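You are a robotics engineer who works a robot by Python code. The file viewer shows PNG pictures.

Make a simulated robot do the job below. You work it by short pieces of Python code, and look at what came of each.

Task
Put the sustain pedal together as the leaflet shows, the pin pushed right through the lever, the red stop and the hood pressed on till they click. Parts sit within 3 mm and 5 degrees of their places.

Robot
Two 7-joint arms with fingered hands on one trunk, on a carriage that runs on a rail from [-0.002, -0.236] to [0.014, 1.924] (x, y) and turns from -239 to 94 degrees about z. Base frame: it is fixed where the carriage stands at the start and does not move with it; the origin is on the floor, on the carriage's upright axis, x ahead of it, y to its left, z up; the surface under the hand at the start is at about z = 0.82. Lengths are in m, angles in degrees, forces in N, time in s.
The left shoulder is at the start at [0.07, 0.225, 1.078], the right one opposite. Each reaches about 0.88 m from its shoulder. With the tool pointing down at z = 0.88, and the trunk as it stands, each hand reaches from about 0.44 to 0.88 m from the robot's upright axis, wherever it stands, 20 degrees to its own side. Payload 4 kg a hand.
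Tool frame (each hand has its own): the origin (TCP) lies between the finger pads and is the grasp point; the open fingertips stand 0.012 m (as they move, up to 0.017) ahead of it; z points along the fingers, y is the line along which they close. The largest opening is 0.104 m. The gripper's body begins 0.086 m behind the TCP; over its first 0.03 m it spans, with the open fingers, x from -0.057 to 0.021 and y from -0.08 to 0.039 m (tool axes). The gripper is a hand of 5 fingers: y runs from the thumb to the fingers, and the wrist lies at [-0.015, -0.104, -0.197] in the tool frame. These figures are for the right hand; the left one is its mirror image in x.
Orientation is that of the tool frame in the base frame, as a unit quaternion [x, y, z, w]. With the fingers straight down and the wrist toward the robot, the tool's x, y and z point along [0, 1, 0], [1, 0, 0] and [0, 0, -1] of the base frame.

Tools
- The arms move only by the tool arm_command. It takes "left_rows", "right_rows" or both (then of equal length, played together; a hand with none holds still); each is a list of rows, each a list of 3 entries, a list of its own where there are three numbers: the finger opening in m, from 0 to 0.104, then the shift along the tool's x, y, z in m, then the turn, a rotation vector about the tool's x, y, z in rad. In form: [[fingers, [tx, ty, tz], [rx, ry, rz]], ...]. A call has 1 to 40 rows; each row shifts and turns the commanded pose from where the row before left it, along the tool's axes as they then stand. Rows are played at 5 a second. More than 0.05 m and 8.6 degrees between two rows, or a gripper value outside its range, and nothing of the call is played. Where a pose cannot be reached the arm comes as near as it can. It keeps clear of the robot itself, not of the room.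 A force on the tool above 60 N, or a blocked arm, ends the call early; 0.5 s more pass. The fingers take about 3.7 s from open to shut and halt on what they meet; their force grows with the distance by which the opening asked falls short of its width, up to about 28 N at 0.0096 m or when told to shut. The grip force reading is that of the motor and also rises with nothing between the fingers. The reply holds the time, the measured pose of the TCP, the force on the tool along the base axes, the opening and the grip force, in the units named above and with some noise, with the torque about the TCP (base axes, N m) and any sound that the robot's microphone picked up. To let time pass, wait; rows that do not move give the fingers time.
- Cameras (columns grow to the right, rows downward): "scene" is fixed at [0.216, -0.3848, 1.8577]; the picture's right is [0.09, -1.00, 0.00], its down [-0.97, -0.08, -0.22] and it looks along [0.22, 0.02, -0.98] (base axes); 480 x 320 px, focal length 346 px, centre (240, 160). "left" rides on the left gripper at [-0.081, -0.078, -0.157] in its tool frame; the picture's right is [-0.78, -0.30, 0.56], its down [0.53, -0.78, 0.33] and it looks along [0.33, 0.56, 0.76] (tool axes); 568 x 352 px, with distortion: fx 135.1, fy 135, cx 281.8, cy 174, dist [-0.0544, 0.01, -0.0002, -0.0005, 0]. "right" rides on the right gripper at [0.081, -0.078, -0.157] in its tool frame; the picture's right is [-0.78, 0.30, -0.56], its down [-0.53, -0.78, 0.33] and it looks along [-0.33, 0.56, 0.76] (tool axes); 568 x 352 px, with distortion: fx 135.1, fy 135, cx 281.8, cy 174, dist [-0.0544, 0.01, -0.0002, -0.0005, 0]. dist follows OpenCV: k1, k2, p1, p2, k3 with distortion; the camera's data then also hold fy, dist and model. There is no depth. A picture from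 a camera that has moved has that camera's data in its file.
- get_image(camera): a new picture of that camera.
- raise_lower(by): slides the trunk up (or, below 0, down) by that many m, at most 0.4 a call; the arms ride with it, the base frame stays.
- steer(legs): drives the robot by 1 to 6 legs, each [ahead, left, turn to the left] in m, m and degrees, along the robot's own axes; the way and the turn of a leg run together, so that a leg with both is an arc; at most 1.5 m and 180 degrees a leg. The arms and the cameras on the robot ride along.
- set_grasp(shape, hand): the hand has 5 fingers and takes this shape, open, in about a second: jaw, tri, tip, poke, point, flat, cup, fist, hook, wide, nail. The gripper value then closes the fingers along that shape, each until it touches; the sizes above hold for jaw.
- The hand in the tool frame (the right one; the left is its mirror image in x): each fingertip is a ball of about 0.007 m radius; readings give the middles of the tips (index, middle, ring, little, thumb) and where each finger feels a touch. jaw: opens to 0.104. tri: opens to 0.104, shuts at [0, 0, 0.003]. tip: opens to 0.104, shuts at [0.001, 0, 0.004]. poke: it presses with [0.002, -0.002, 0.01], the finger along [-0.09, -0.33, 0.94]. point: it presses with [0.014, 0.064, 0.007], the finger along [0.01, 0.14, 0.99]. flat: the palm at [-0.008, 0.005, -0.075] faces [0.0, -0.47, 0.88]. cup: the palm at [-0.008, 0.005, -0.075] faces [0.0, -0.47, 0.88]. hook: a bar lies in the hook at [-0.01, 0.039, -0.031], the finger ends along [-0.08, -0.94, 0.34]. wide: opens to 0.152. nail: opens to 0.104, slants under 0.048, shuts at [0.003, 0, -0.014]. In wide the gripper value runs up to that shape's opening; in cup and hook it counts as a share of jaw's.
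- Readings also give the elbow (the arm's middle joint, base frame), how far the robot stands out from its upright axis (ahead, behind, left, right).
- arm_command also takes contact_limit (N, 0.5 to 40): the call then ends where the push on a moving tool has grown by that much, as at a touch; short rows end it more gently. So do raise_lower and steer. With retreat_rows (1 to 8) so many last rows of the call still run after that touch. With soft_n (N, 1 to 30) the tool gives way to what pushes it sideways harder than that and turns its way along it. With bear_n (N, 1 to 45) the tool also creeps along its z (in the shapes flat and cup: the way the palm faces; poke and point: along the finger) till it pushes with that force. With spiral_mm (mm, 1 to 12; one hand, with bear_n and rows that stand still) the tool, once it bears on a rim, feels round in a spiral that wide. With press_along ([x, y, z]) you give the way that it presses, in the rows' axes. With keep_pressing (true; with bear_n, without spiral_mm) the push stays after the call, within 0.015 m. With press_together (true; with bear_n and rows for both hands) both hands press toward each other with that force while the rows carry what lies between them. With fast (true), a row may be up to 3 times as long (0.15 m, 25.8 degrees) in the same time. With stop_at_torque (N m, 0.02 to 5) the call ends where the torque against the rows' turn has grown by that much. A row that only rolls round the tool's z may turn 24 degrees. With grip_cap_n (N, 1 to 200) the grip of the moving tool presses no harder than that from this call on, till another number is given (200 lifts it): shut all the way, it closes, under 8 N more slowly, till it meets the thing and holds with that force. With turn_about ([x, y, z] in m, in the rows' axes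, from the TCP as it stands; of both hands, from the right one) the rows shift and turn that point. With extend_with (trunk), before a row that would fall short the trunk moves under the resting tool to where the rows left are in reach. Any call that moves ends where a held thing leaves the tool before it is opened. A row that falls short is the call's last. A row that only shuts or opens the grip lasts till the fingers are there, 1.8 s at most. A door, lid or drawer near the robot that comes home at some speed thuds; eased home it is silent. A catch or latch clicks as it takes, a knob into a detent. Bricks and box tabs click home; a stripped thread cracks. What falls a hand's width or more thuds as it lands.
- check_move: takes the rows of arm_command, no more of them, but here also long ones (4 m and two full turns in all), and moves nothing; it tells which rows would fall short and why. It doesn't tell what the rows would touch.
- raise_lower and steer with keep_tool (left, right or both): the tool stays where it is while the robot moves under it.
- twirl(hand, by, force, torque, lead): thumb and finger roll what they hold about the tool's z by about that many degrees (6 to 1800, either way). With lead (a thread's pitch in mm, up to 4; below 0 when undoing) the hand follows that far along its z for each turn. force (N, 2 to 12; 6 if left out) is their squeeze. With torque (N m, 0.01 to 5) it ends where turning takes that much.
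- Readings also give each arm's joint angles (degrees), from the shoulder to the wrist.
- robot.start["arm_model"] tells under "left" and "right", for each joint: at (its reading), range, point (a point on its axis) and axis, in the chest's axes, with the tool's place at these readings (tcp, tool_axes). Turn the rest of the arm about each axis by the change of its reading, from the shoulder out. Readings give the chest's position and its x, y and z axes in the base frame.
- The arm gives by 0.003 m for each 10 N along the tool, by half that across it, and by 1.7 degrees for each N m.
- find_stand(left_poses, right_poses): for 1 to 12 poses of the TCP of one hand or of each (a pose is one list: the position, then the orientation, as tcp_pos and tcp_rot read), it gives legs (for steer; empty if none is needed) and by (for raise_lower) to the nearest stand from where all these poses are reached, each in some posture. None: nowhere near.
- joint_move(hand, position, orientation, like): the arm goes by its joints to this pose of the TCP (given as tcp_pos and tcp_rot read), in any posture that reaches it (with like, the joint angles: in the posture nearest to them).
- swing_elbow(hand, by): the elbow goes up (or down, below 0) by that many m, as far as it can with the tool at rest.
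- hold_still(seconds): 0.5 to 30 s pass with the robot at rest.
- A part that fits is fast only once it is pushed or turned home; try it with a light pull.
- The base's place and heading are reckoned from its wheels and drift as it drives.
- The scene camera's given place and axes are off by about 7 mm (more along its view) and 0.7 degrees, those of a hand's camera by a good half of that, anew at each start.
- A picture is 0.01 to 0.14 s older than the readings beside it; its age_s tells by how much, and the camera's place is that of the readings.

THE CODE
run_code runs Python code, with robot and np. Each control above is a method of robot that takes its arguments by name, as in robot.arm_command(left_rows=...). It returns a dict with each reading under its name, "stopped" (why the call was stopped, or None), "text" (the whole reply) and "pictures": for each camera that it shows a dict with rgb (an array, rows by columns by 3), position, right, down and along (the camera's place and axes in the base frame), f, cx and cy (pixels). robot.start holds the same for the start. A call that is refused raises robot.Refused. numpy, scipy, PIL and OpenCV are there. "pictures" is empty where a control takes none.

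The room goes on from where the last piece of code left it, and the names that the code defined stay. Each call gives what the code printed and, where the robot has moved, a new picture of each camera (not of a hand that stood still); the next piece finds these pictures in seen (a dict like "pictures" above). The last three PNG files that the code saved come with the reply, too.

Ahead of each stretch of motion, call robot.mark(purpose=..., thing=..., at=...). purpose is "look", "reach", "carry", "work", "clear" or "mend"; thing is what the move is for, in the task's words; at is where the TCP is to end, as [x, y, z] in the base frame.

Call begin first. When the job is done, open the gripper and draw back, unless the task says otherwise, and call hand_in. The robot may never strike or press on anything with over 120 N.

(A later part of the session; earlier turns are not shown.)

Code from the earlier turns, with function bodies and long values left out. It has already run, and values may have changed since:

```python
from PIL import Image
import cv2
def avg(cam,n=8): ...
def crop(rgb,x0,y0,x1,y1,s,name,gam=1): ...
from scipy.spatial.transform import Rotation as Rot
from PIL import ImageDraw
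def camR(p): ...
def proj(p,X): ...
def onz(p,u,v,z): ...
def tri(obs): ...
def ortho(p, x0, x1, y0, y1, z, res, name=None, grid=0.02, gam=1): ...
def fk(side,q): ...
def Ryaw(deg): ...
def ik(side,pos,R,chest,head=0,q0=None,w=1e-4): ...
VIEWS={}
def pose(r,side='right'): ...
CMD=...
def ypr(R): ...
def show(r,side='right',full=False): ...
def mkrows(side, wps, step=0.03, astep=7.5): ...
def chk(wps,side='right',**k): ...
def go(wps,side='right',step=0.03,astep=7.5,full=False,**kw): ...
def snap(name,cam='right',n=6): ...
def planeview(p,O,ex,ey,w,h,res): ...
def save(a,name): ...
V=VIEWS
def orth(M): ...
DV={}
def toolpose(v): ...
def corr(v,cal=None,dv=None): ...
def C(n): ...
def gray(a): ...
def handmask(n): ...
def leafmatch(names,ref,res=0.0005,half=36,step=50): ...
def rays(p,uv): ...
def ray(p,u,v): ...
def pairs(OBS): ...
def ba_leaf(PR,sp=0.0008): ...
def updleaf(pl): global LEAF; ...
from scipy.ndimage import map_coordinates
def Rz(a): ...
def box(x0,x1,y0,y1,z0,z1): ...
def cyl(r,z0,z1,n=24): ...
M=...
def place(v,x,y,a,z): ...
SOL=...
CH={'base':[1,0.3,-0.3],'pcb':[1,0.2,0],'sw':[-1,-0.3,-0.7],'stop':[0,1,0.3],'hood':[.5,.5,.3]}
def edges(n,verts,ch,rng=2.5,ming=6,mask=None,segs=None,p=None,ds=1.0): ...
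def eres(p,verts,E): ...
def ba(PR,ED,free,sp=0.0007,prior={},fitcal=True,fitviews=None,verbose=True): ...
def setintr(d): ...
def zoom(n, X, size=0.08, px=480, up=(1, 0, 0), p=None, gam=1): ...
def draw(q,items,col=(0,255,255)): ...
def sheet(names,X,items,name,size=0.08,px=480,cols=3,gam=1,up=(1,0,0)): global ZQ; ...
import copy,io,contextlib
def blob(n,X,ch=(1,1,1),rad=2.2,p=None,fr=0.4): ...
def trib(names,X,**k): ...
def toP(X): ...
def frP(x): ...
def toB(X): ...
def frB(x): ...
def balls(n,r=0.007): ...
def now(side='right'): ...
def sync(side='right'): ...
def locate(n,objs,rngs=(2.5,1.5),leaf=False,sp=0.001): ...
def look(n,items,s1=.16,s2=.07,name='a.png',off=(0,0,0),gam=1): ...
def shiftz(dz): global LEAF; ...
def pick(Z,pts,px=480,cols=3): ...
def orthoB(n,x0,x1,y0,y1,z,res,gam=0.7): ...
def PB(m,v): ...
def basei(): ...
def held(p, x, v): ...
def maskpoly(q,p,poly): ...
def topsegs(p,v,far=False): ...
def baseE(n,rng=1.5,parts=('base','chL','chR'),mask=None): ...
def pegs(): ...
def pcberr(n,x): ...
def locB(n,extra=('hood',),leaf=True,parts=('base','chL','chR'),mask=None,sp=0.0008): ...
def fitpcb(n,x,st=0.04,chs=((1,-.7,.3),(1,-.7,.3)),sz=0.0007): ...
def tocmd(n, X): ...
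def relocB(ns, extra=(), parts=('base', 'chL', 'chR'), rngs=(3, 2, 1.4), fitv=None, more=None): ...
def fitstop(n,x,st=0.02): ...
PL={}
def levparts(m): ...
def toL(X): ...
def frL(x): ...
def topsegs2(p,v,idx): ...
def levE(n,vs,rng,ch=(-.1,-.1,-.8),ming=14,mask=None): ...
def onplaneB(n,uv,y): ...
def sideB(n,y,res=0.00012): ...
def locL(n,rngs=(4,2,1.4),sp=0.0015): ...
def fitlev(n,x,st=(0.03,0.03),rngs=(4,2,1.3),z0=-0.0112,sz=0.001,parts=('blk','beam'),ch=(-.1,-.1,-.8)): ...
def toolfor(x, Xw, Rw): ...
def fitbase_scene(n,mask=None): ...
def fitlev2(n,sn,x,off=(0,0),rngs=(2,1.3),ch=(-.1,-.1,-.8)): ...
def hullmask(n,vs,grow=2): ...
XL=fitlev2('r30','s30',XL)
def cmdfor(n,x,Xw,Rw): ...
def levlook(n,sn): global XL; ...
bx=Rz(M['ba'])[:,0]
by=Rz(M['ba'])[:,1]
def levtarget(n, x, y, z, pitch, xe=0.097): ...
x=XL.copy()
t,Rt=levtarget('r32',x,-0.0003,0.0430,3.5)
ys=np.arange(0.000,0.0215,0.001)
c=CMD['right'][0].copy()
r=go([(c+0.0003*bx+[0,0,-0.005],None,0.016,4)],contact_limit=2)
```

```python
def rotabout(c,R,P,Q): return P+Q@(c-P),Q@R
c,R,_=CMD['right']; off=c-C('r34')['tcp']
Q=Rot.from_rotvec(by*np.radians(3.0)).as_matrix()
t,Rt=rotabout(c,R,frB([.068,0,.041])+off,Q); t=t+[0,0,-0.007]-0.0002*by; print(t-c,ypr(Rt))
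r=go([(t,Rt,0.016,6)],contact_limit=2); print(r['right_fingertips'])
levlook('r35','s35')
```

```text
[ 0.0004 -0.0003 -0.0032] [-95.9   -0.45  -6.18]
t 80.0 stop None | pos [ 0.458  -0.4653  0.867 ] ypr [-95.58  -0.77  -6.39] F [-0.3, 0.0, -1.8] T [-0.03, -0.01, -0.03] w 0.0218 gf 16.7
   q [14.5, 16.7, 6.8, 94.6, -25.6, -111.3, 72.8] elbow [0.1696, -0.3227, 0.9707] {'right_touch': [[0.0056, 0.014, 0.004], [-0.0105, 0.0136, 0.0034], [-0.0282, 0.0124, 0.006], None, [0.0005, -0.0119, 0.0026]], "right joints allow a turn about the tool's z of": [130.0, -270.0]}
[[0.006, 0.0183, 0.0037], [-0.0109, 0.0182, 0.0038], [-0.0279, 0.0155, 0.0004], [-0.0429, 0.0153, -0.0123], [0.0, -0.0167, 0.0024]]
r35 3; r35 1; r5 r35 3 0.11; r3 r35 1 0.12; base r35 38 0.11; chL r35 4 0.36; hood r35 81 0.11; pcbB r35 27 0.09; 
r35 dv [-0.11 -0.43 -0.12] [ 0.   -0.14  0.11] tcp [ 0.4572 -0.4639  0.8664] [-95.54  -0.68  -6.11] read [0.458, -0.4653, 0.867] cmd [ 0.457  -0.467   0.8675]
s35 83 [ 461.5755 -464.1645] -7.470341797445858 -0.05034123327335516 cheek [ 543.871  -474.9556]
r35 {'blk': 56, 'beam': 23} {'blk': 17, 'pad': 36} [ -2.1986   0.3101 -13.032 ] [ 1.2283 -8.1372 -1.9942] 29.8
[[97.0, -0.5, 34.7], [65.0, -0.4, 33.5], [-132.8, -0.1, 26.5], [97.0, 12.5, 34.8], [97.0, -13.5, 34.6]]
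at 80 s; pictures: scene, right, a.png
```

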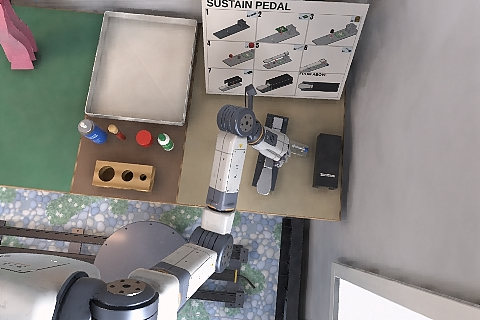

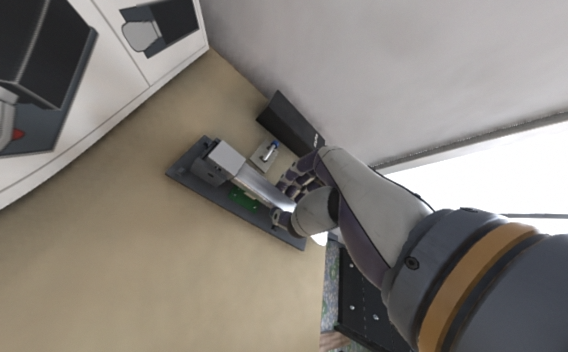

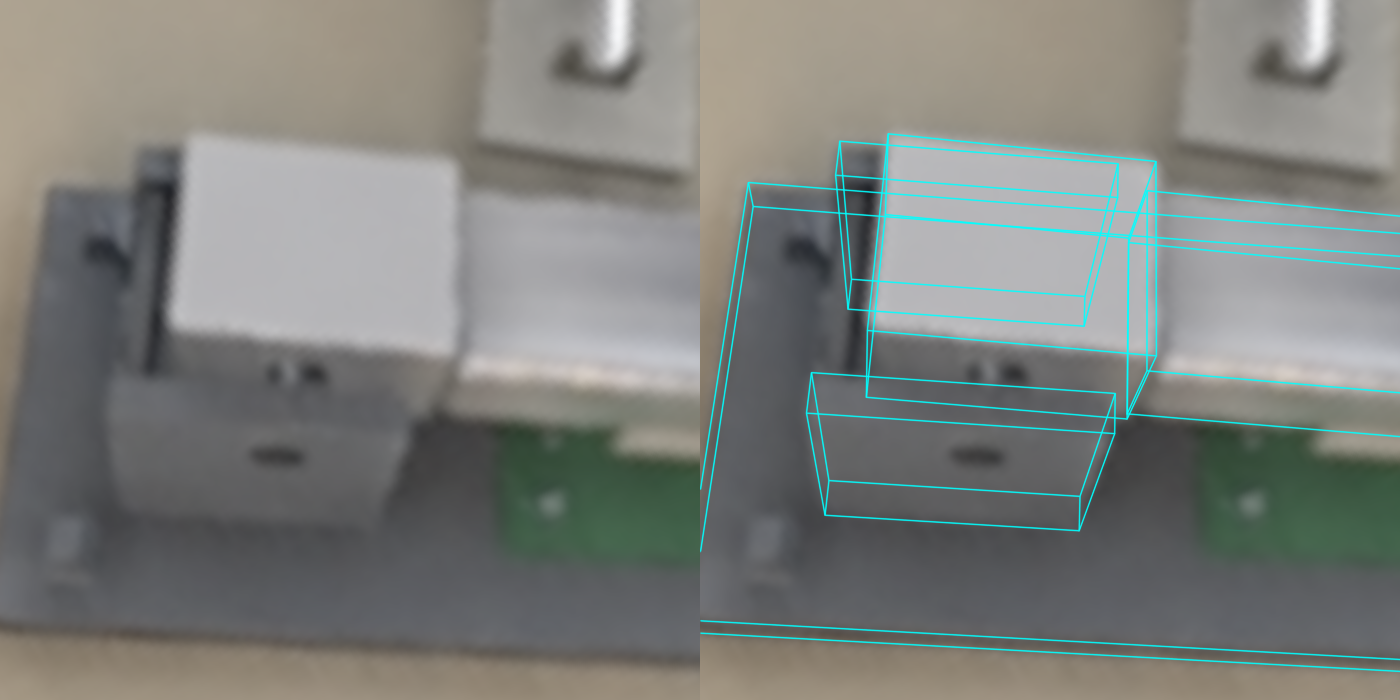

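```python
c,R,_=CMD['right']; off=c-C('r35')['tcp']
Q=Rot.from_rotvec(by*np.radians(1.7)).as_matrix()
t,Rt=rotabout(c,R,frB([.068,0,.0336])+off,Q); t=t+[0,0,-0.006]+0.0002*by+0.0006*bx; print(t-c,ypr(Rt))
r=go([(t,Rt,0.016,3),(t+[0,0,-0.006],None,0.016,6)],contact_limit=2.5); print(r['right_fingertips'])
levlook('r36','s36')
```

```text
[ 0.0009  0.0001 -0.0039] [-95.88  -0.4   -7.88]
t 82.4 stop stopped in row 9 (right hand): the force on the tool changed by as much as was asked; the commanded pose now lies on the row's line, as far along as the tool got | pos [ 0.4586 -0.4649  0.8586] ypr [-95.47  -0.73  -8.12] F [0.1, 0.6, 0.4] T [-0.01, 0.02, 0.04] w 0.0218 gf 16.8
   q [15.4, 16.6, 6.2, 92.0, -26.0, -111.2, 72.5] elbow [0.1768, -0.325, 0.9701] {'right_touch': [[0.0056, 0.0139, 0.0041], [-0.0105, 0.0142, 0.004], [-0.0271, 0.0135, 0.0062], None, [0.0, -0.0119, 0.0028]], "right joints allow a turn about the tool's z of": [130.0, -270.0], 'stopped in row 9 (right hand)': "the force on the tool changed by as much as was asked; the commanded pose now lies on the row's line, as far along as the tool got"}
[[0.006, 0.0183, 0.0037], [-0.0109, 0.0182, 0.0038], [-0.0279, 0.0155, 0.0004], [-0.0429, 0.0153, -0.0123], [0.0, -0.0167, 0.0024]]
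r36 2; r36 1; r5 r36 2 0.14; r3 r36 1 0.11; base r36 41 0.12; chL r36 6 0.29; hood r36 84 0.1; pcbB r36 24 0.08; 
r36 dv [-0.41  1.08  0.33] [ 0.01 -0.17  0.05] tcp [ 0.4586 -0.4637  0.8593] [-95.51  -0.64  -7.97] read [0.4586, -0.4649, 0.8586] cmd [ 0.4586 -0.4649  0.8586]
s36 83 [ 461.6506 -464.1327] -7.444443510492339 -0.04556239410934844 cheek [ 543.951  -474.8866]
r36 {'blk': 56, 'beam': 24} {'blk': 17, 'pad': 36} [ -2.0475   0.473  -13.6807] [ 2.6336 -8.4085 -1.887 ] 34.8
[[98.1, 0.1, 24.1], [66.1, 0.1, 23.9], [-131.9, 0.5, 22.4], [98.1, 13.1, 24.5], [98.1, -12.9, 23.7]]
at 82 s; pictures: scene, right, a.png
```

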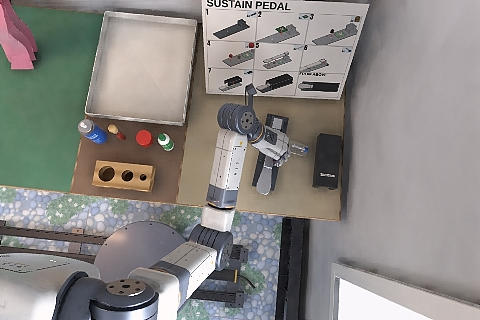

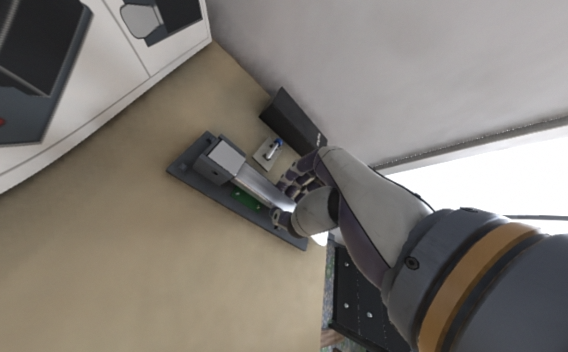

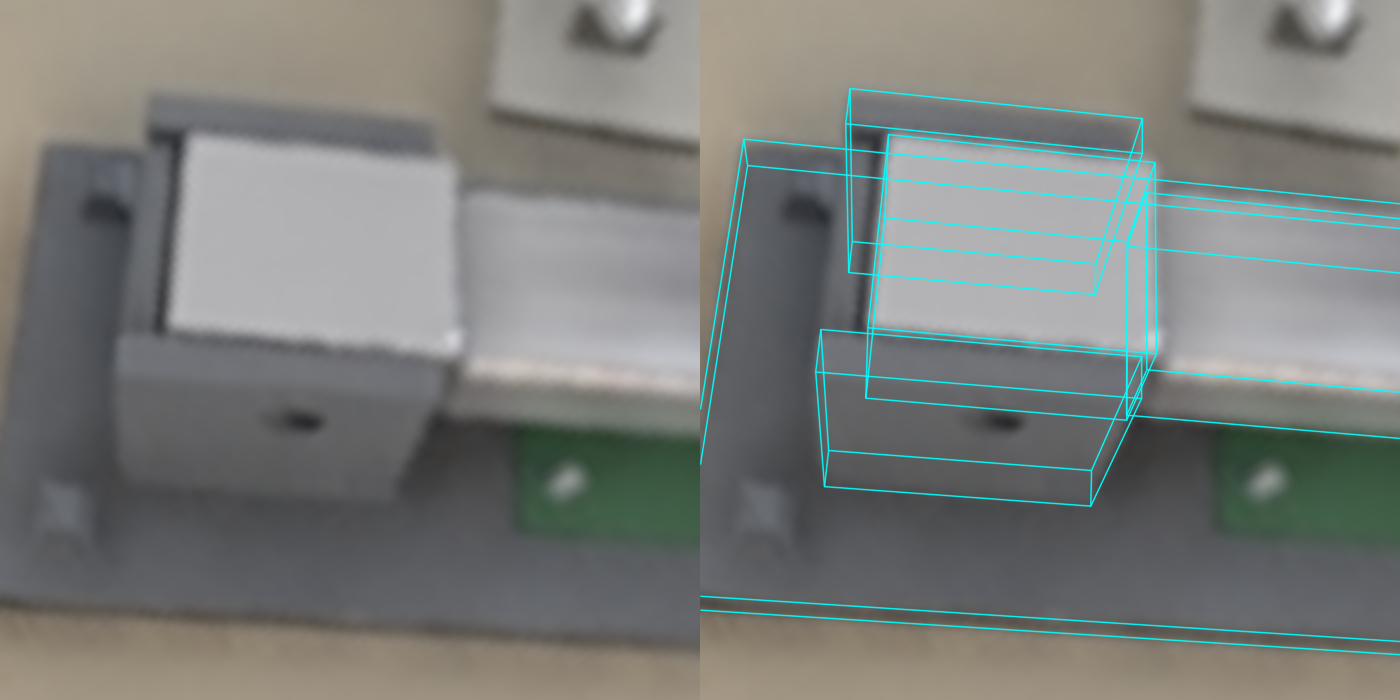

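```python
def sideview(n,f,x0,x1,z0,z1,y,res=0.00008,gain=1.6,step=.002):
    xs=np.arange(x0,x1,res); zs=np.arange(z1,z0,-res); X,Zz=np.meshgrid(xs,zs); p=C(n)
    uv=proj(p,f(np.stack([X,np.full_like(X,y),Zz],-1))).astype(np.float32)
    a=cv2.remap(p['rgb'].astype(np.float32),uv[...,0],uv[...,1],cv2.INTER_CUBIC); a=np.clip(a*140/np.median(a),0,255); im=Image.fromarray(a.astype(np.uint8)); d=ImageDraw.Draw(im,'RGBA')
    for x in np.arange(np.ceil(x0/step)*step,x1,step): c=(x-x0)/res; d.line([(c,0),(c,im.height)],fill=(0,255,255,50)); d.text((c+1,0),'%d'%round(x*1000),fill=(255,0,0,255))
    for z in np.arange(np.ceil(z0/step)*step,z1,step): c=(z1-z)/res; d.line([(0,c),(im.width,c)],fill=(0,255,255,50)); d.text((0,c),'%d'%round(z*1000),fill=(255,0,0,255))
    d.text((30,20),n,fill=(255,255,0,255)); return np.array(im)
fB0=lambda v:place(v,.46166,-.4648,np.radians(-7.16),M['zt'])
save(np.concatenate([np.concatenate([sideview(n,frB if int(n[1:])>=30 else fB0,.066,.105,.024,.046,.0185) for n in row],1) for row in(('r9','r11','r12'),('r31','r32','r33'),('r34','r35','r36'))]),'a.png')
row1=[sideview(n,frL,-.003,.036,-.002,.021,-.013) for n in('r1','r22','r23')]
rows=[row1]
for ns in(('r29','r30','r31'),('r32','r33','r34')):
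    row=[]
    for n in ns:
        x=fitlev(n,XL if int(n[1:])>31 else np.array([-.0037,.001,-.011,0,-.01,-.05]),st=(0.03,0.3),z0=-.012)
        row.append(sideview(n,lambda v:held(C(n),x,(v-[.105,0,0])*[-1,-1,1]),-.003,.036,-.002,.021,-.013))
    rows.append(row)
save(np.concatenate([np.concatenate(r_,1) for r_ in rows]),'b.png')
```

```text
r29 {'blk': 51, 'beam': 24} [ -3.4967   1.0723 -11.834 ] [ 1.1824 -2.2399 -2.1706] 15.4 block [85.3714 -2.3334 -8.3915]
r30 {'blk': 52, 'beam': 23} [ -3.6662   1.0598 -11.6421] [ 0.5565 -1.0366 -2.8414] 11.6 block [ 85.2098  -3.3595 -10.0541]
r31 {'blk': 53, 'beam': 24} [ -3.6948   0.8384 -11.3378] [-0.3362 -0.2391 -3.1742] 17.0 block [ 85.1679  -4.0886 -10.952 ]
r32 {'blk': 56, 'beam': 24} [ -2.8934   1.0982 -12.0519] [ 0.467  -5.1434 -3.1237] 14.3 block [85.6162 -3.7776 -4.0969]
r33 {'blk': 57, 'beam': 21} [ -2.4831   0.9297 -12.45  ] [ 1.9349 -8.298  -1.4164] 14.1 block [85.5582 -1.4793  0.3539]
r34 {'blk': 56, 'beam': 22} [ -2.471    0.8934 -12.3997] [ 2.6356 -8.0646 -1.3685] 18.4 block [85.6237 -1.512   0.0318]
at 82 s; pictures: a.png, b.png
```

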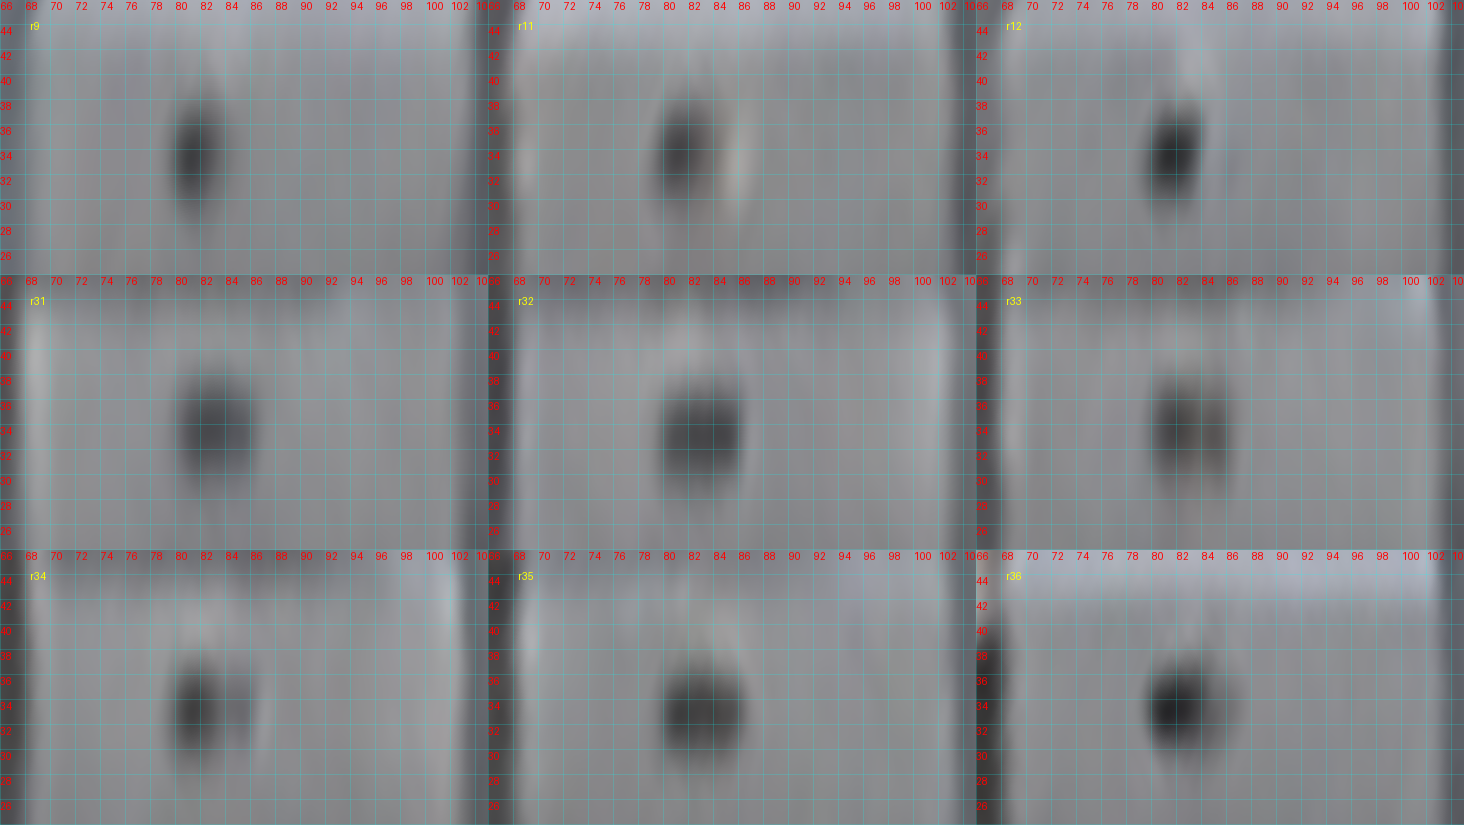

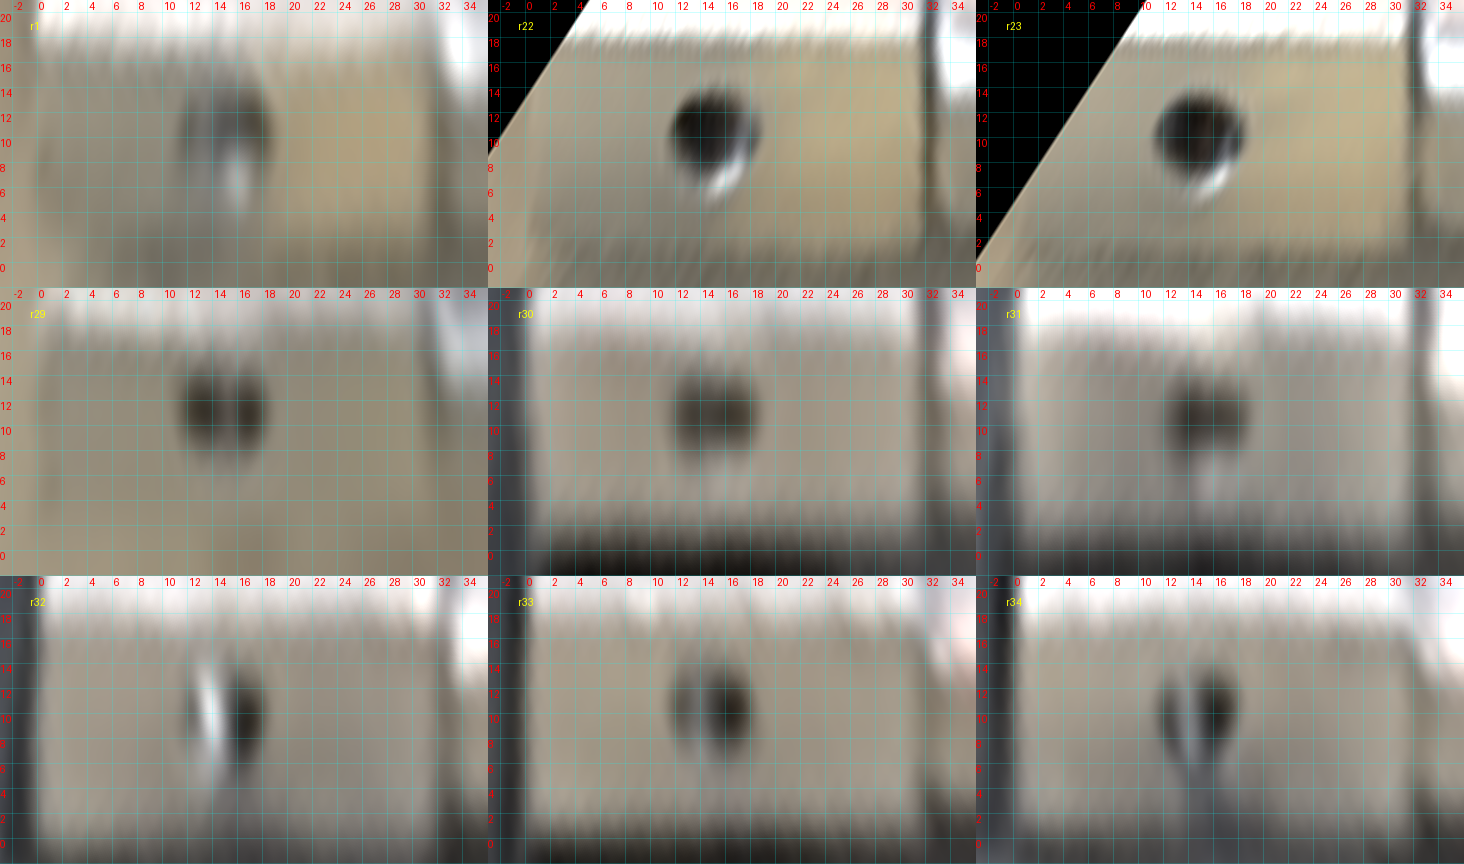

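```python
c,R,_=CMD['right']; c=c.copy()
robot.mark(purpose='clear',thing='lever',at=list(c+[0,0,0.03]))
r=go([(None,None,0.04,1)])
snap('r37')
r=go([(c+[0,0,0.022],Ryaw(-93),0.04,2),((0.462,-0.505,0.893),Ryaw(-62),0.04)])
snap('r38'); snap('s38','scene')
M.update(ux=0.098,uy=0.,uz=0.0235,ua=0.,ub=0.)
LV=levparts(M)
def levB(m,k): return PB(m,(LV[k]*[-1,-1,1])@Rot.from_euler('zy',[m['ua'],m['ub']]).as_matrix().T+[m['ux'],m['uy'],m['uz']])
for k in LV: SOL[k]=(lambda k:lambda m:levB(m,k))(k)
def levi(): return [SOL[k](M) for k in LV]
def fitlevB(ns):
    for rng in(2.5,1.3):
        E={}
        for n in ns: E.update(levE(n,{k:SOL[k](M) for k in LV},rng if n[0]=='r' else 1.2))
        ba({},E,['ux','uy','uz','ua','ub'],fitcal=False,fitviews=[],verbose=rng<2,prior={'uz':(.0235,.001),'ub':(0,.01)})
for n in('r37','r38'): p=locB(n,mask=hullmask(n,levi()),extra=('hood',))
fitbase_scene('s38'); fitlevB(['r37','r38','s38'])
sheet(['r37','r38'],frB([.07,0,.04]),basei()+levi(),'a.png',size=0.11,px=700,gam=.7)
Z=sheet(['r2','r3','r4','r5','r7','r12'],[0.483,-0.55,0.835],[],'b.png',size=0.075,gam=1)
```

```text
t 83.6 stop None | pos [ 0.4586 -0.465   0.8585] ypr [-95.58  -0.74  -8.12] F [-0.3, -0.1, 0.5] T [0.03, -0.01, 0.01] w 0.0408 gf 0.1
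   q [15.4, 16.6, 6.2, 92.0, -26.0, -111.1, 72.6] elbow [0.1768, -0.325, 0.9701] {'left_mean force': [-0.04, -0.02, -0.14], 'right_mean force': [-0.14, 0.01, 0.13], "right joints allow a turn about the tool's z of": [130.0, -270.0]}
t 85.4 stop None | pos [ 0.4618 -0.5058  0.8928] ypr [-61.76  -0.17  -0.28] F [0.1, -0.4, -0.4] T [0.02, -0.02, 0.01] w 0.041 gf 0.1
   q [2.5, 26.4, 14.6, 106.9, -3.0, -91.2, 49.2] elbow [0.1027, -0.3826, 0.9781] {"right joints allow a turn about the tool's z of": [170.0, -230.0]}
r37 2; r37 1; r5 r37 2 0.1; r3 r37 1 0.11; base r37 41 0.13; chL r37 6 0.11; chR r37 2 0.09; hood r37 84 0.1; 
r37 dv [-0.37  1.14  1.07] [ 0.23 -0.05  0.04] tcp [ 0.4587 -0.4637  0.8599] [-95.55  -0.41  -8.07] read [0.4586, -0.465, 0.8585] cmd [ 0.4586 -0.4649  0.8586]
r38 37; r38 26; r5 r38 37 0.06; r3 r38 26 0.13; base r38 54 0.13; chL r38 2 0.41; hood r38 24 0.07; 
r38 dv [0.21 0.47 0.25] [ 0.16 -0.05  0.06] tcp [ 0.4614 -0.5039  0.8938] [-61.64  -0.07  -0.2 ] read [0.4618, -0.5058, 0.8928] cmd [ 0.462 -0.505  0.893]
s38 60 [ 461.8402 -464.3254] -7.425979215798612 -0.10770685031707182 cheek [ 544.1441 -475.0528]
blk r37 57 0.07; beam r37 24 0.3; blk r38 42 0.14; beam r38 51 0.28; pad r38 79 0.17; blk s38 17 0.17; beam s38 24 0.46; pad s38 26 0.38; 
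cost 135.0562996138921
{'ux': 97.95, 'uy': 0.17, 'uz': 23.77, 'ua': -0.04, 'ub': 4.48}
at 85 s; pictures: scene, right, a.png, b.png
```

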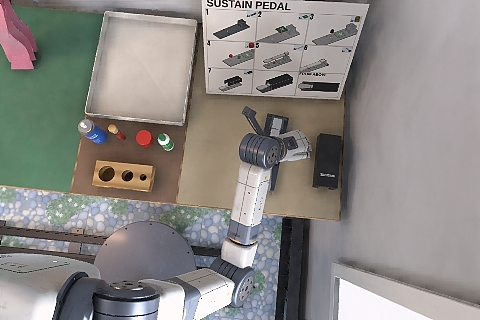

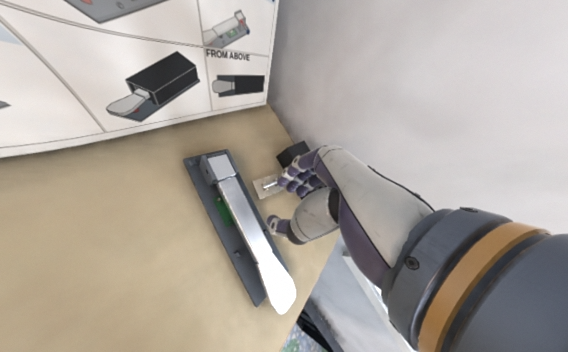

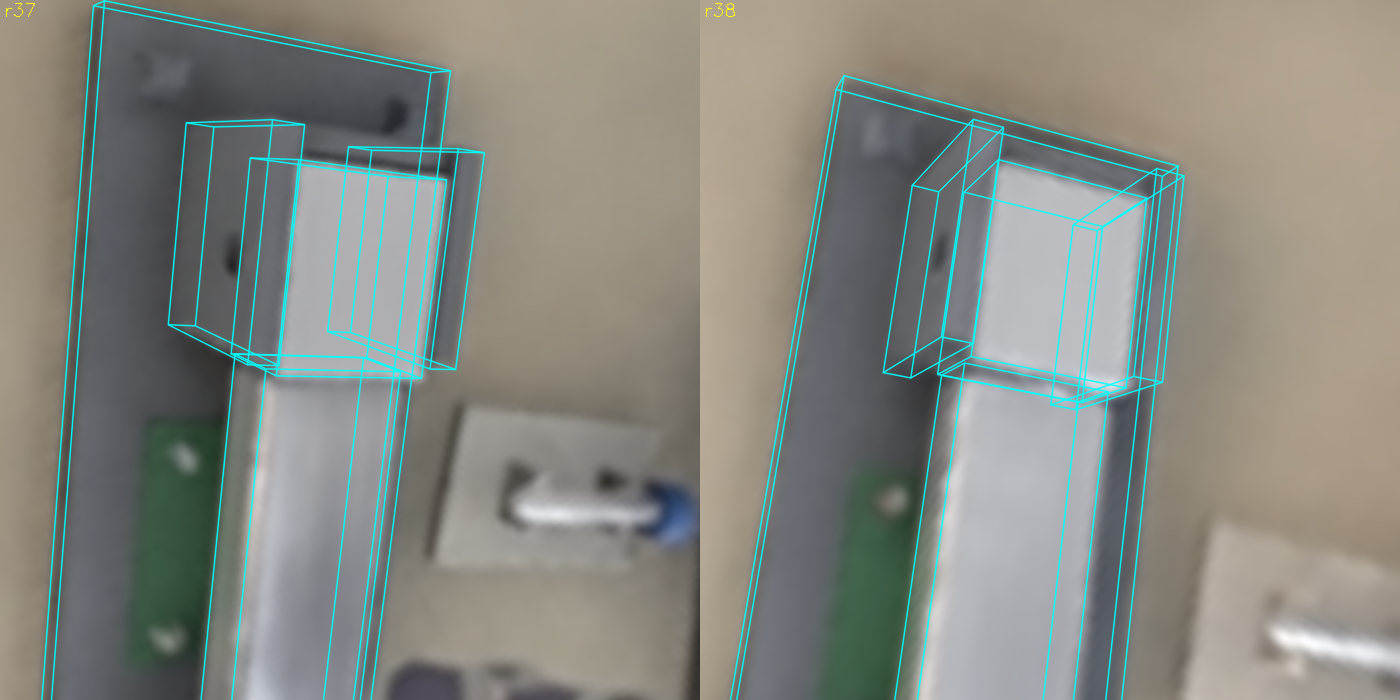

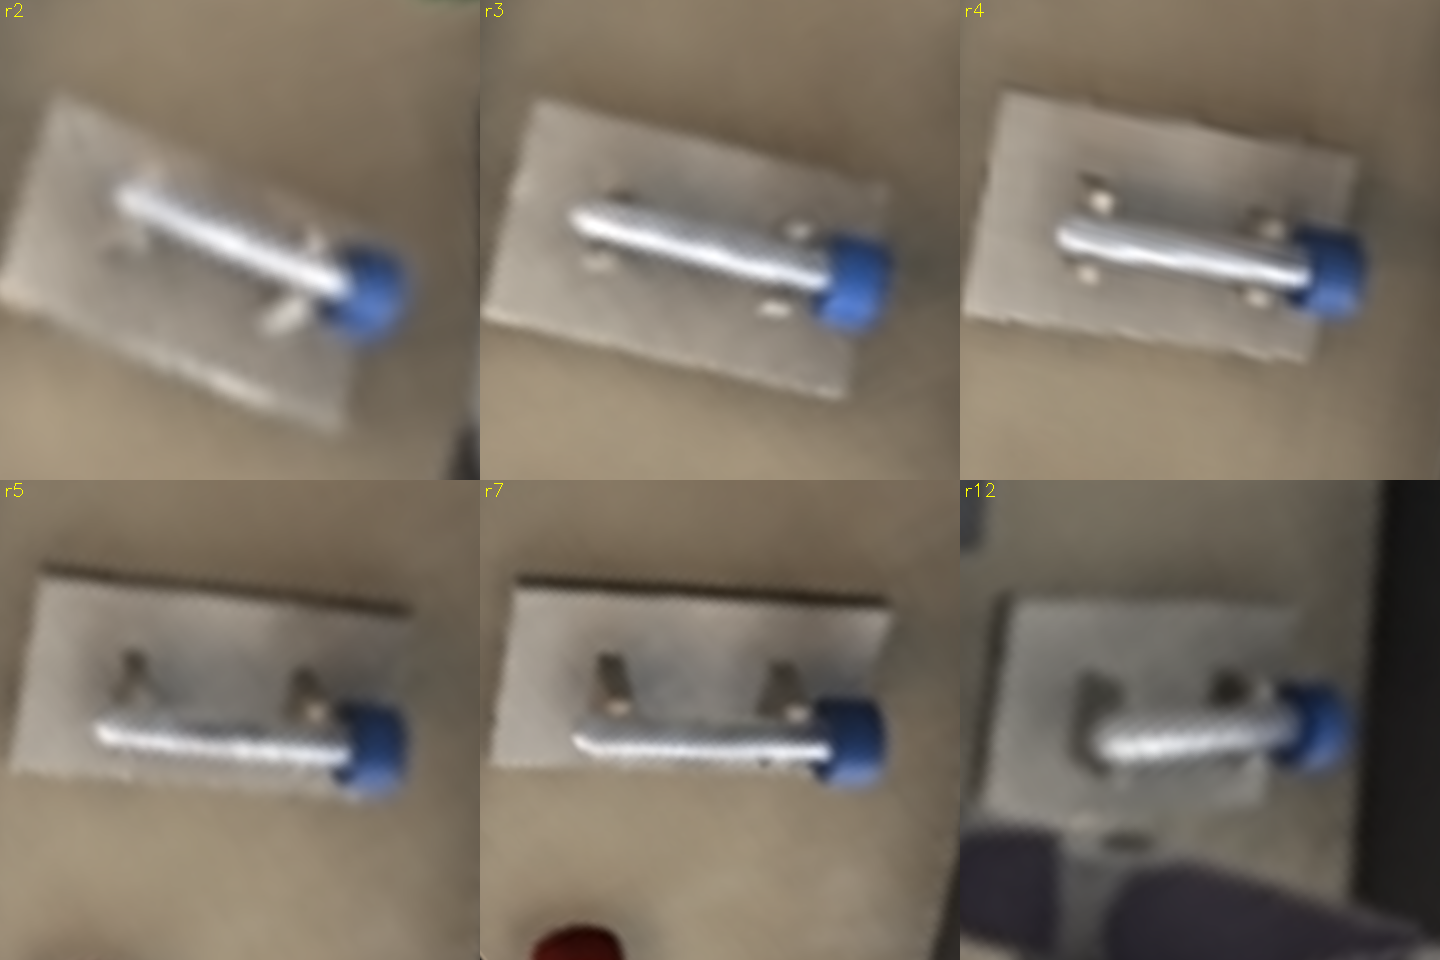

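```python
for nm,v in dict(tip=[(115,193),(570,214),(1057,235),(95,732),(573,740),(1095,748)],cA=[(58,95),(537,100),(1005,92),(42,580),(518,590),(1015,600)],cB=[(340,425),(845,397),(1308,358)],cC=[(890,188),(1358,160),(412,618),(890,610)]).items():
    X,e=pick(Z,v); PL[nm]=X; print(nm,X-[0,0,M['zt']],e)
print(np.degrees(np.arctan2(*(PL['cA']-PL['cC'])[[1,0]])))
def cylx(r,x0,x1,n=24,r1=None):
    a=np.arange(n)*2*np.pi/n; return np.array([[x,rr*np.cos(t),rr*np.sin(t)] for x,rr in((x0,r),(x1,r if r1 is None else r1)) for t in a])
M.update(nx=0.478,ny=-0.568,nz=0.014,na=np.radians(77),nr=0.007,nh=0.009,nL=0.039)
SOL['head']=lambda m:place(cylx(m['nr'],-m['nh']/2,m['nh']/2),m['nx'],m['ny'],m['na'],m['zt']+m['nz']); CH['head']=[1,0,-.8]
SOL['shaft']=lambda m:place(cylx(.003,m['nh']/2,m['nh']/2+m['nL']),m['nx'],m['ny'],m['na'],m['zt']+m['nz'])
for rng in(4,2,1.3):
    ba({},{('head',n):edges(n,SOL['head'](M),CH['head'],rng,ming=12) for n in('r2','r3','r4','r5','r6','r7','r9','r12','r30','r36')},['nx','ny','nz','nr','nh'],fitcal=False,fitviews=[],verbose=rng<2)
d=PL['tip']-[M['nx'],M['ny'],M['zt']+M['nz']]; print(d,np.linalg.norm(d),np.degrees(np.arctan2(d[1],d[0])))
sheet(['r2','r3','r4','r5','r7','r12'],[0.483,-0.55,0.835],[SOL['head'](M),SOL['shaft'](M)],'b.png',size=0.06,gam=1)
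sheet(['r3','r4','r7'],PL['tip'],[],'a.png',size=0.03,gam=1.3);
```

```text
tip [ 0.4858 -0.5271  0.0155] 4.7
cA [ 0.5061 -0.5217  0.0039] 2.4
cB [ 0.4583 -0.5721  0.0029] 1.6
cC [ 0.4926 -0.5798  0.0028] 2.1
76.88698858659863
head r2 22 0.18; head r3 26 0.21; head r4 20 0.16; head r5 22 0.12; head r6 24 0.17; head r7 27 0.17; head r9 19 0.11; head r12 20 0.12; head r30 21 0.1; head r36 18 0.14; 
cost 65.2608346224436
{'nx': 476.75, 'ny': -570.41, 'nz': 14.7, 'nr': 6.73, 'nh': 6.96}
[0.0091 0.0434 0.0008] 0.04430392227833607 78.1933745636311
at 85 s; pictures: b.png, a.png
```

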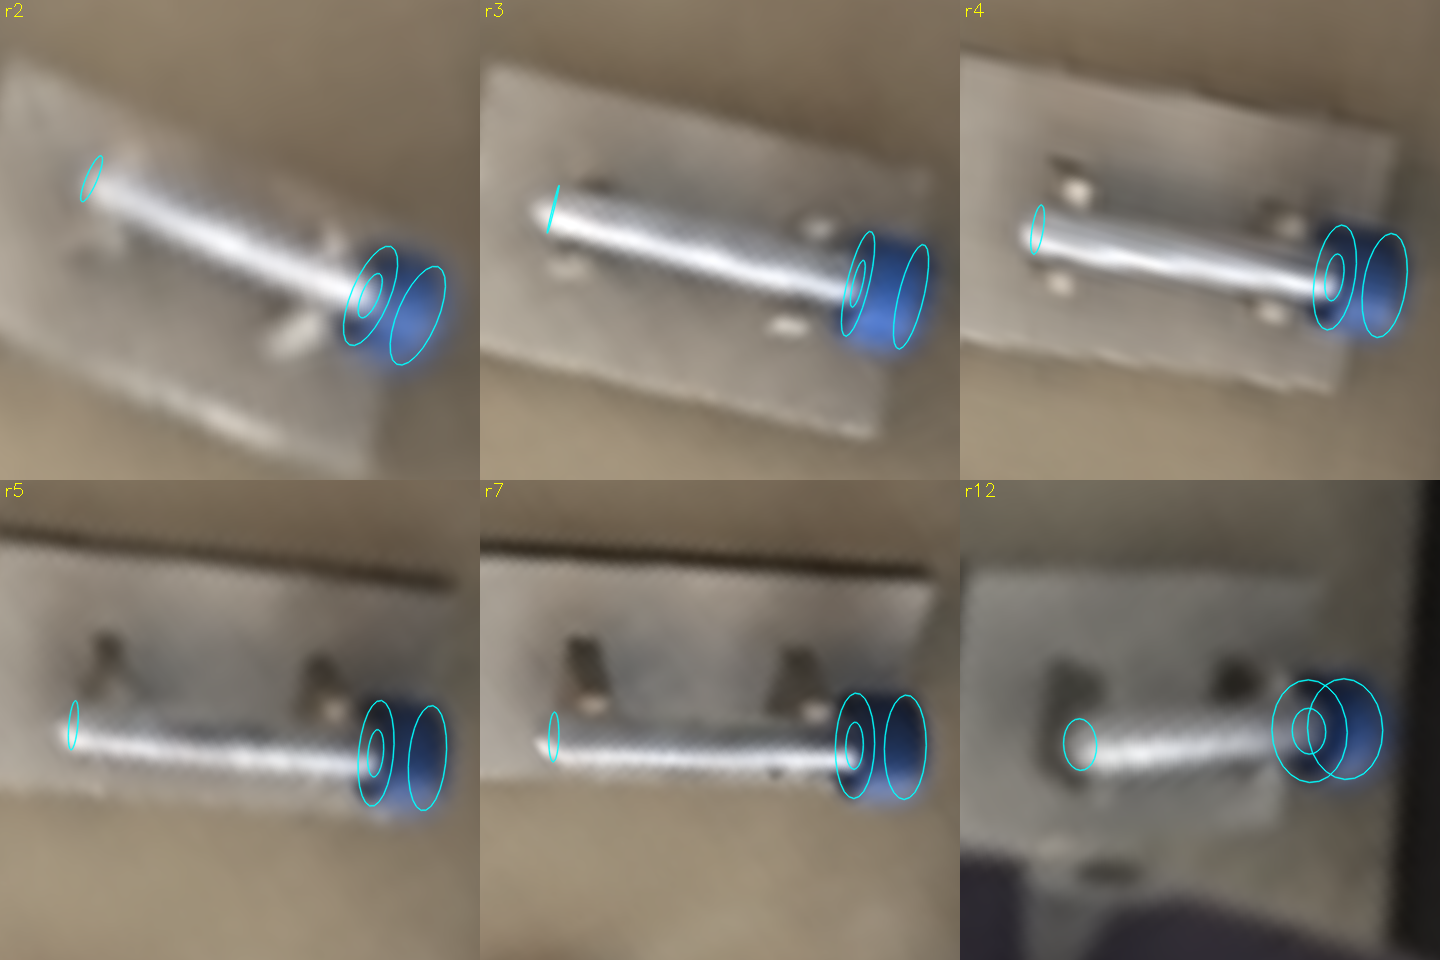

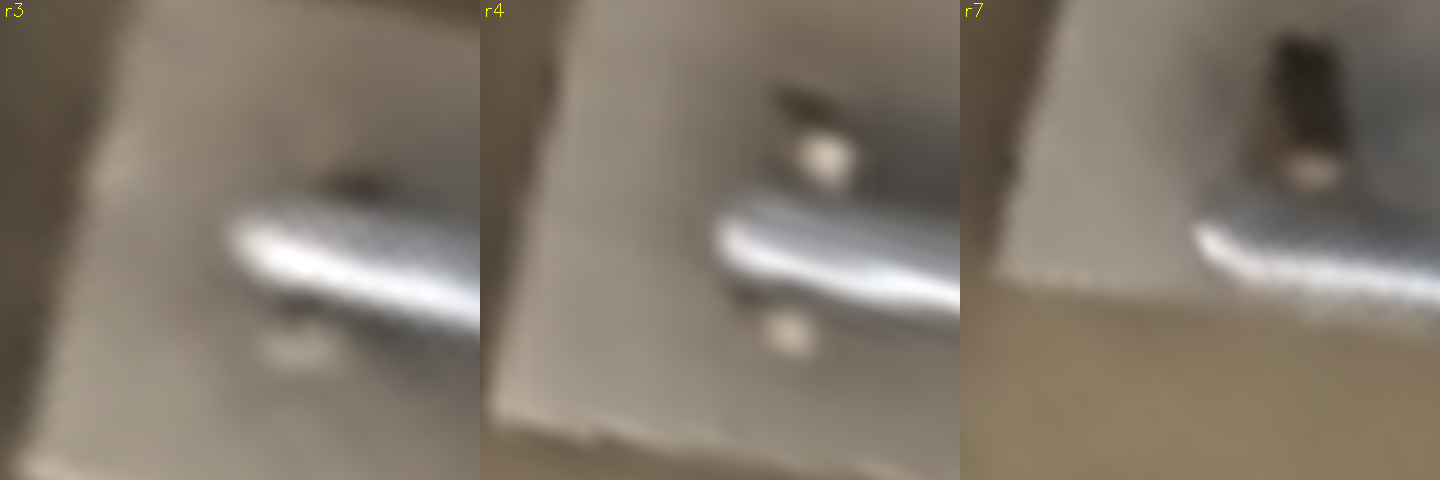

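```python
M.update(nr=0.007,nh=0.008,nL=0.0405,nz=0.0149,na=np.radians(77.4))
def toolpt(n,size,u,v,x0):
    p=C(n); q=zoom(n,p['tcp'],size,700,up=p['Rt'][:,1]); d=rays(q,np.array([u,v],float))@p['Rt']; o=(p['position']-p['tcp'])@p['Rt']; return np.round((o+d*(x0-o[0])/d[0])*1000,1)
ims=[draw(zoom(n,C(n)['tcp'],.16,700,up=C(n)['Rt'][:,1],gam=.8),balls(n)) for n in('r3','r14')]
save(np.concatenate(ims,1),'a.png')
print('r14 index DIP',toolpt('r14',.16,303,192,.016),'PIP',toolpt('r14',.16,347,100,.018),'ring DIP',toolpt('r14',.16,522,200,-.018),'thumb IP',toolpt('r14',.16,354,468,.008))
```

```text
r14 index DIP [16.  33.  -7.7] PIP [ 18.   39.2 -33.5] ring DIP [-18.   20.9 -42.2] thumb IP [  8.  -32.7 -17.2]
at 85 s; pictures: a.png
```

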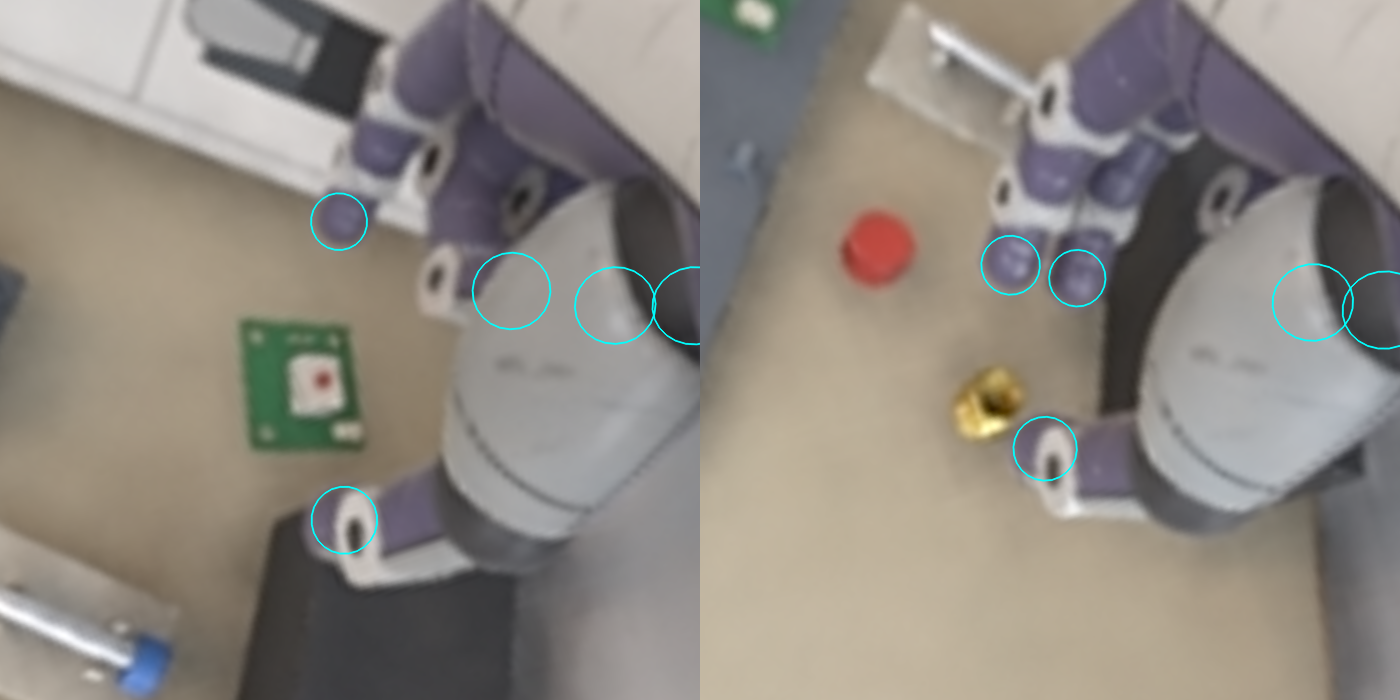

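```python
HC=np.array([M['nx'],M['ny'],M['zt']+M['nz']]); RN=Ryaw(np.degrees(M['na'])-90); GN=HC-RN@[0.001,-0.0015,0.0028]; print(GN)
robot.mark(purpose='reach',thing='pin',at=list(GN))
r=robot.set_grasp(shape='tip',hand='right'); show(r)
r=go([(GN+[-0.002,0.008,0.045],Ryaw(-16),0.026,11),(GN+[0,-0.0015,0.022],RN,0.026,3)]); print(r['right_fingertips'])
snap('r39'); snap('s39','scene')
def locA(n,extra=(),mask=None,sp=0.0008,lev=True):
    f=io.StringIO()
    with contextlib.redirect_stdout(f):
      for rng in(2.2,1.4):
        mk=handmask(n) if mask is None else mask
        E=baseE(n,rng,('base',),mk*hullmask(n,levi()+basei()[1:])); E.update({(s,n):edges(n,SOL[s](M),CH[s],rng,mask=None if s=='head' else mk,ming=12) for s in extra})
        if lev: E.update(levE(n,{k:SOL[k](M) for k in('blk',)},rng,mask=mk))
        pr=pairs({**leafmatch([n],'r5',half=28,step=32),**leafmatch([n],'r3',half=28,step=32)})
        ba(pr,E,[],fitcal=False,fitviews=[n],verbose=True,sp=sp)
    print(f.getvalue().split('\n')[-5][-260:])
    p=C(n); print(n,'dv',np.round(DV[n][:3]*1000,2),np.round(np.degrees(DV[n][3:]),2),'tcp',p['tcp'],ypr(p['Rt']),'read',VIEWS[n]['read']['right_tcp_pos'],'cmd',VIEWS[n]['cmd'][0]); return p
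p=locA('r39',extra=('head',)); print('head in tool',(HC-p['tcp'])@p['Rt']*1000); fitbase_scene('s39')
look('r39',balls('r39')+[SOL['head'](M),SOL['shaft'](M),SOL['hood'](M)]+levi()+basei(),s1=.1,s2=.16,off=(0.02,0,0.01))
```

```text
[ 0.478  -0.5717  0.8404]
t 86.3 stop None | pos [ 0.4616 -0.5055  0.8928] ypr [-61.87  -0.19  -0.17] F [-0.1, -0.2, -0.4] T [0.01, 0.03, 0.0] w 0.0914 gf 0.1
   q [2.5, 26.4, 14.6, 106.9, -3.2, -91.3, 49.4] elbow [0.1016, -0.3824, 0.9745] {}
t 89.5 stop None | pos [ 0.4796 -0.5733  0.863 ] ypr [-12.34   0.56  -0.14] F [-0.3, 0.4, -0.1] T [-0.01, -0.03, 0.04] w 0.0266 gf 0.0
   q [-4.4, 44.0, 19.1, 87.4, 45.4, -60.4, -3.8] elbow [0.0689, -0.4677, 1.0387] {"right joints allow a turn about the tool's z of": [180.0, -100.0]}
[[0.0003, 0.02, 0.0046], [-0.0086, -0.0033, -0.0471], [-0.0237, -0.0067, -0.0563], [-0.0358, -0.0087, -0.0629], [-0.0004, -0.0204, 0.0032]]
r39 45; r39 44; r5 r39 45 0.06; r3 r39 44 0.07; base r39 88 0.17; head r39 23 0.41; blk r39 40 0.1; 
r39 dv [-0.13  0.06  0.11] [-0.01  0.03 -0.12] tcp [ 0.478  -0.5717  0.8641] [-12.45   0.38  -0.21] read [0.4796, -0.5733, 0.863] cmd [ 0.478  -0.5732  0.8624]
head in tool [ 1.1235 -1.3475 26.5103]
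s39 94 [ 461.7102 -464.1951] -7.436541215055649 -0.06426578477490157 cheek [ 544.0121 -474.9376]
at 89 s; pictures: scene, right, a.png
```

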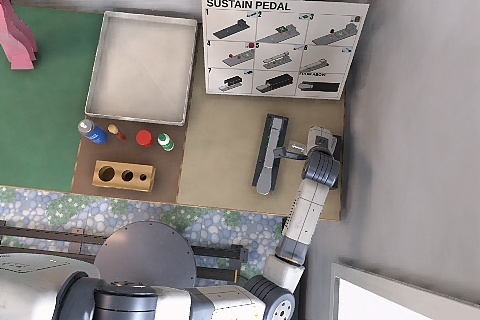

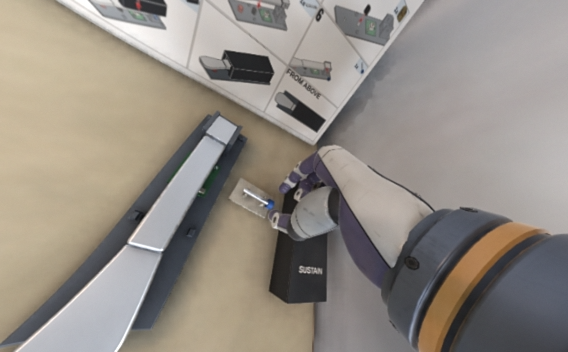

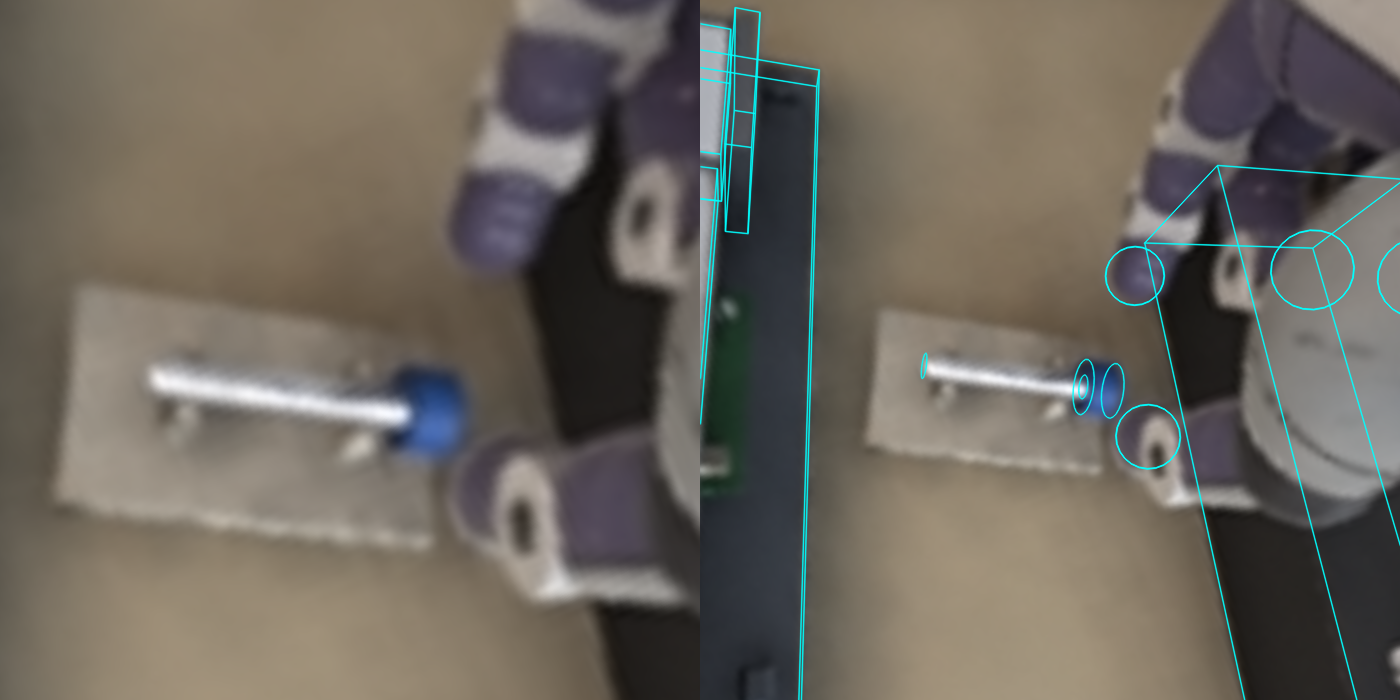

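```python
g=tocmd('r39',GN)
r=go([(g+[0,0,0.008],None,0.026,3),(g,None,0.026,3)],contact_limit=2.5); print(r['right_fingertips'])
snap('r40'); p=locA('r40',extra=()); print('head in tool',(HC-p['tcp'])@p['Rt']*1000)
look('r40',balls('r40')+[SOL['head'](M),SOL['shaft'](M)],s1=.1,s2=.1,off=(0.02,0,0.005))
```

```text
t 91.2 stop None | pos [ 0.4768 -0.5725  0.8385] ypr [-12.34   0.56  -0.14] F [-0.3, 0.5, -0.6] T [-0.03, 0.01, 0.04] w 0.0266 gf 0.0
   q [-4.1, 42.5, 17.8, 84.5, 44.7, -57.3, -5.3] elbow [0.0704, -0.4576, 1.0298] {"right joints allow a turn about the tool's z of": [170.0, -100.0]}
[[0.0003, 0.02, 0.0046], [-0.0086, -0.0033, -0.0471], [-0.0237, -0.0067, -0.0563], [-0.0358, -0.0087, -0.0629], [-0.0004, -0.0204, 0.0032]]
r40 47; r40 38; r5 r40 47 0.07; r3 r40 38 0.07; base r40 73 0.08; blk r40 43 0.11; 
r40 dv [-0.13  0.58  0.12] [ 0.01  0.12 -0.14] tcp [ 0.4774 -0.5713  0.8401] [-12.4    0.49  -0.26] read [0.4768, -0.5725, 0.8385] cmd [ 0.478  -0.5732  0.8387]
head in tool [ 0.7038 -0.77    2.4699]
at 91 s; pictures: scene, right, a.png
```

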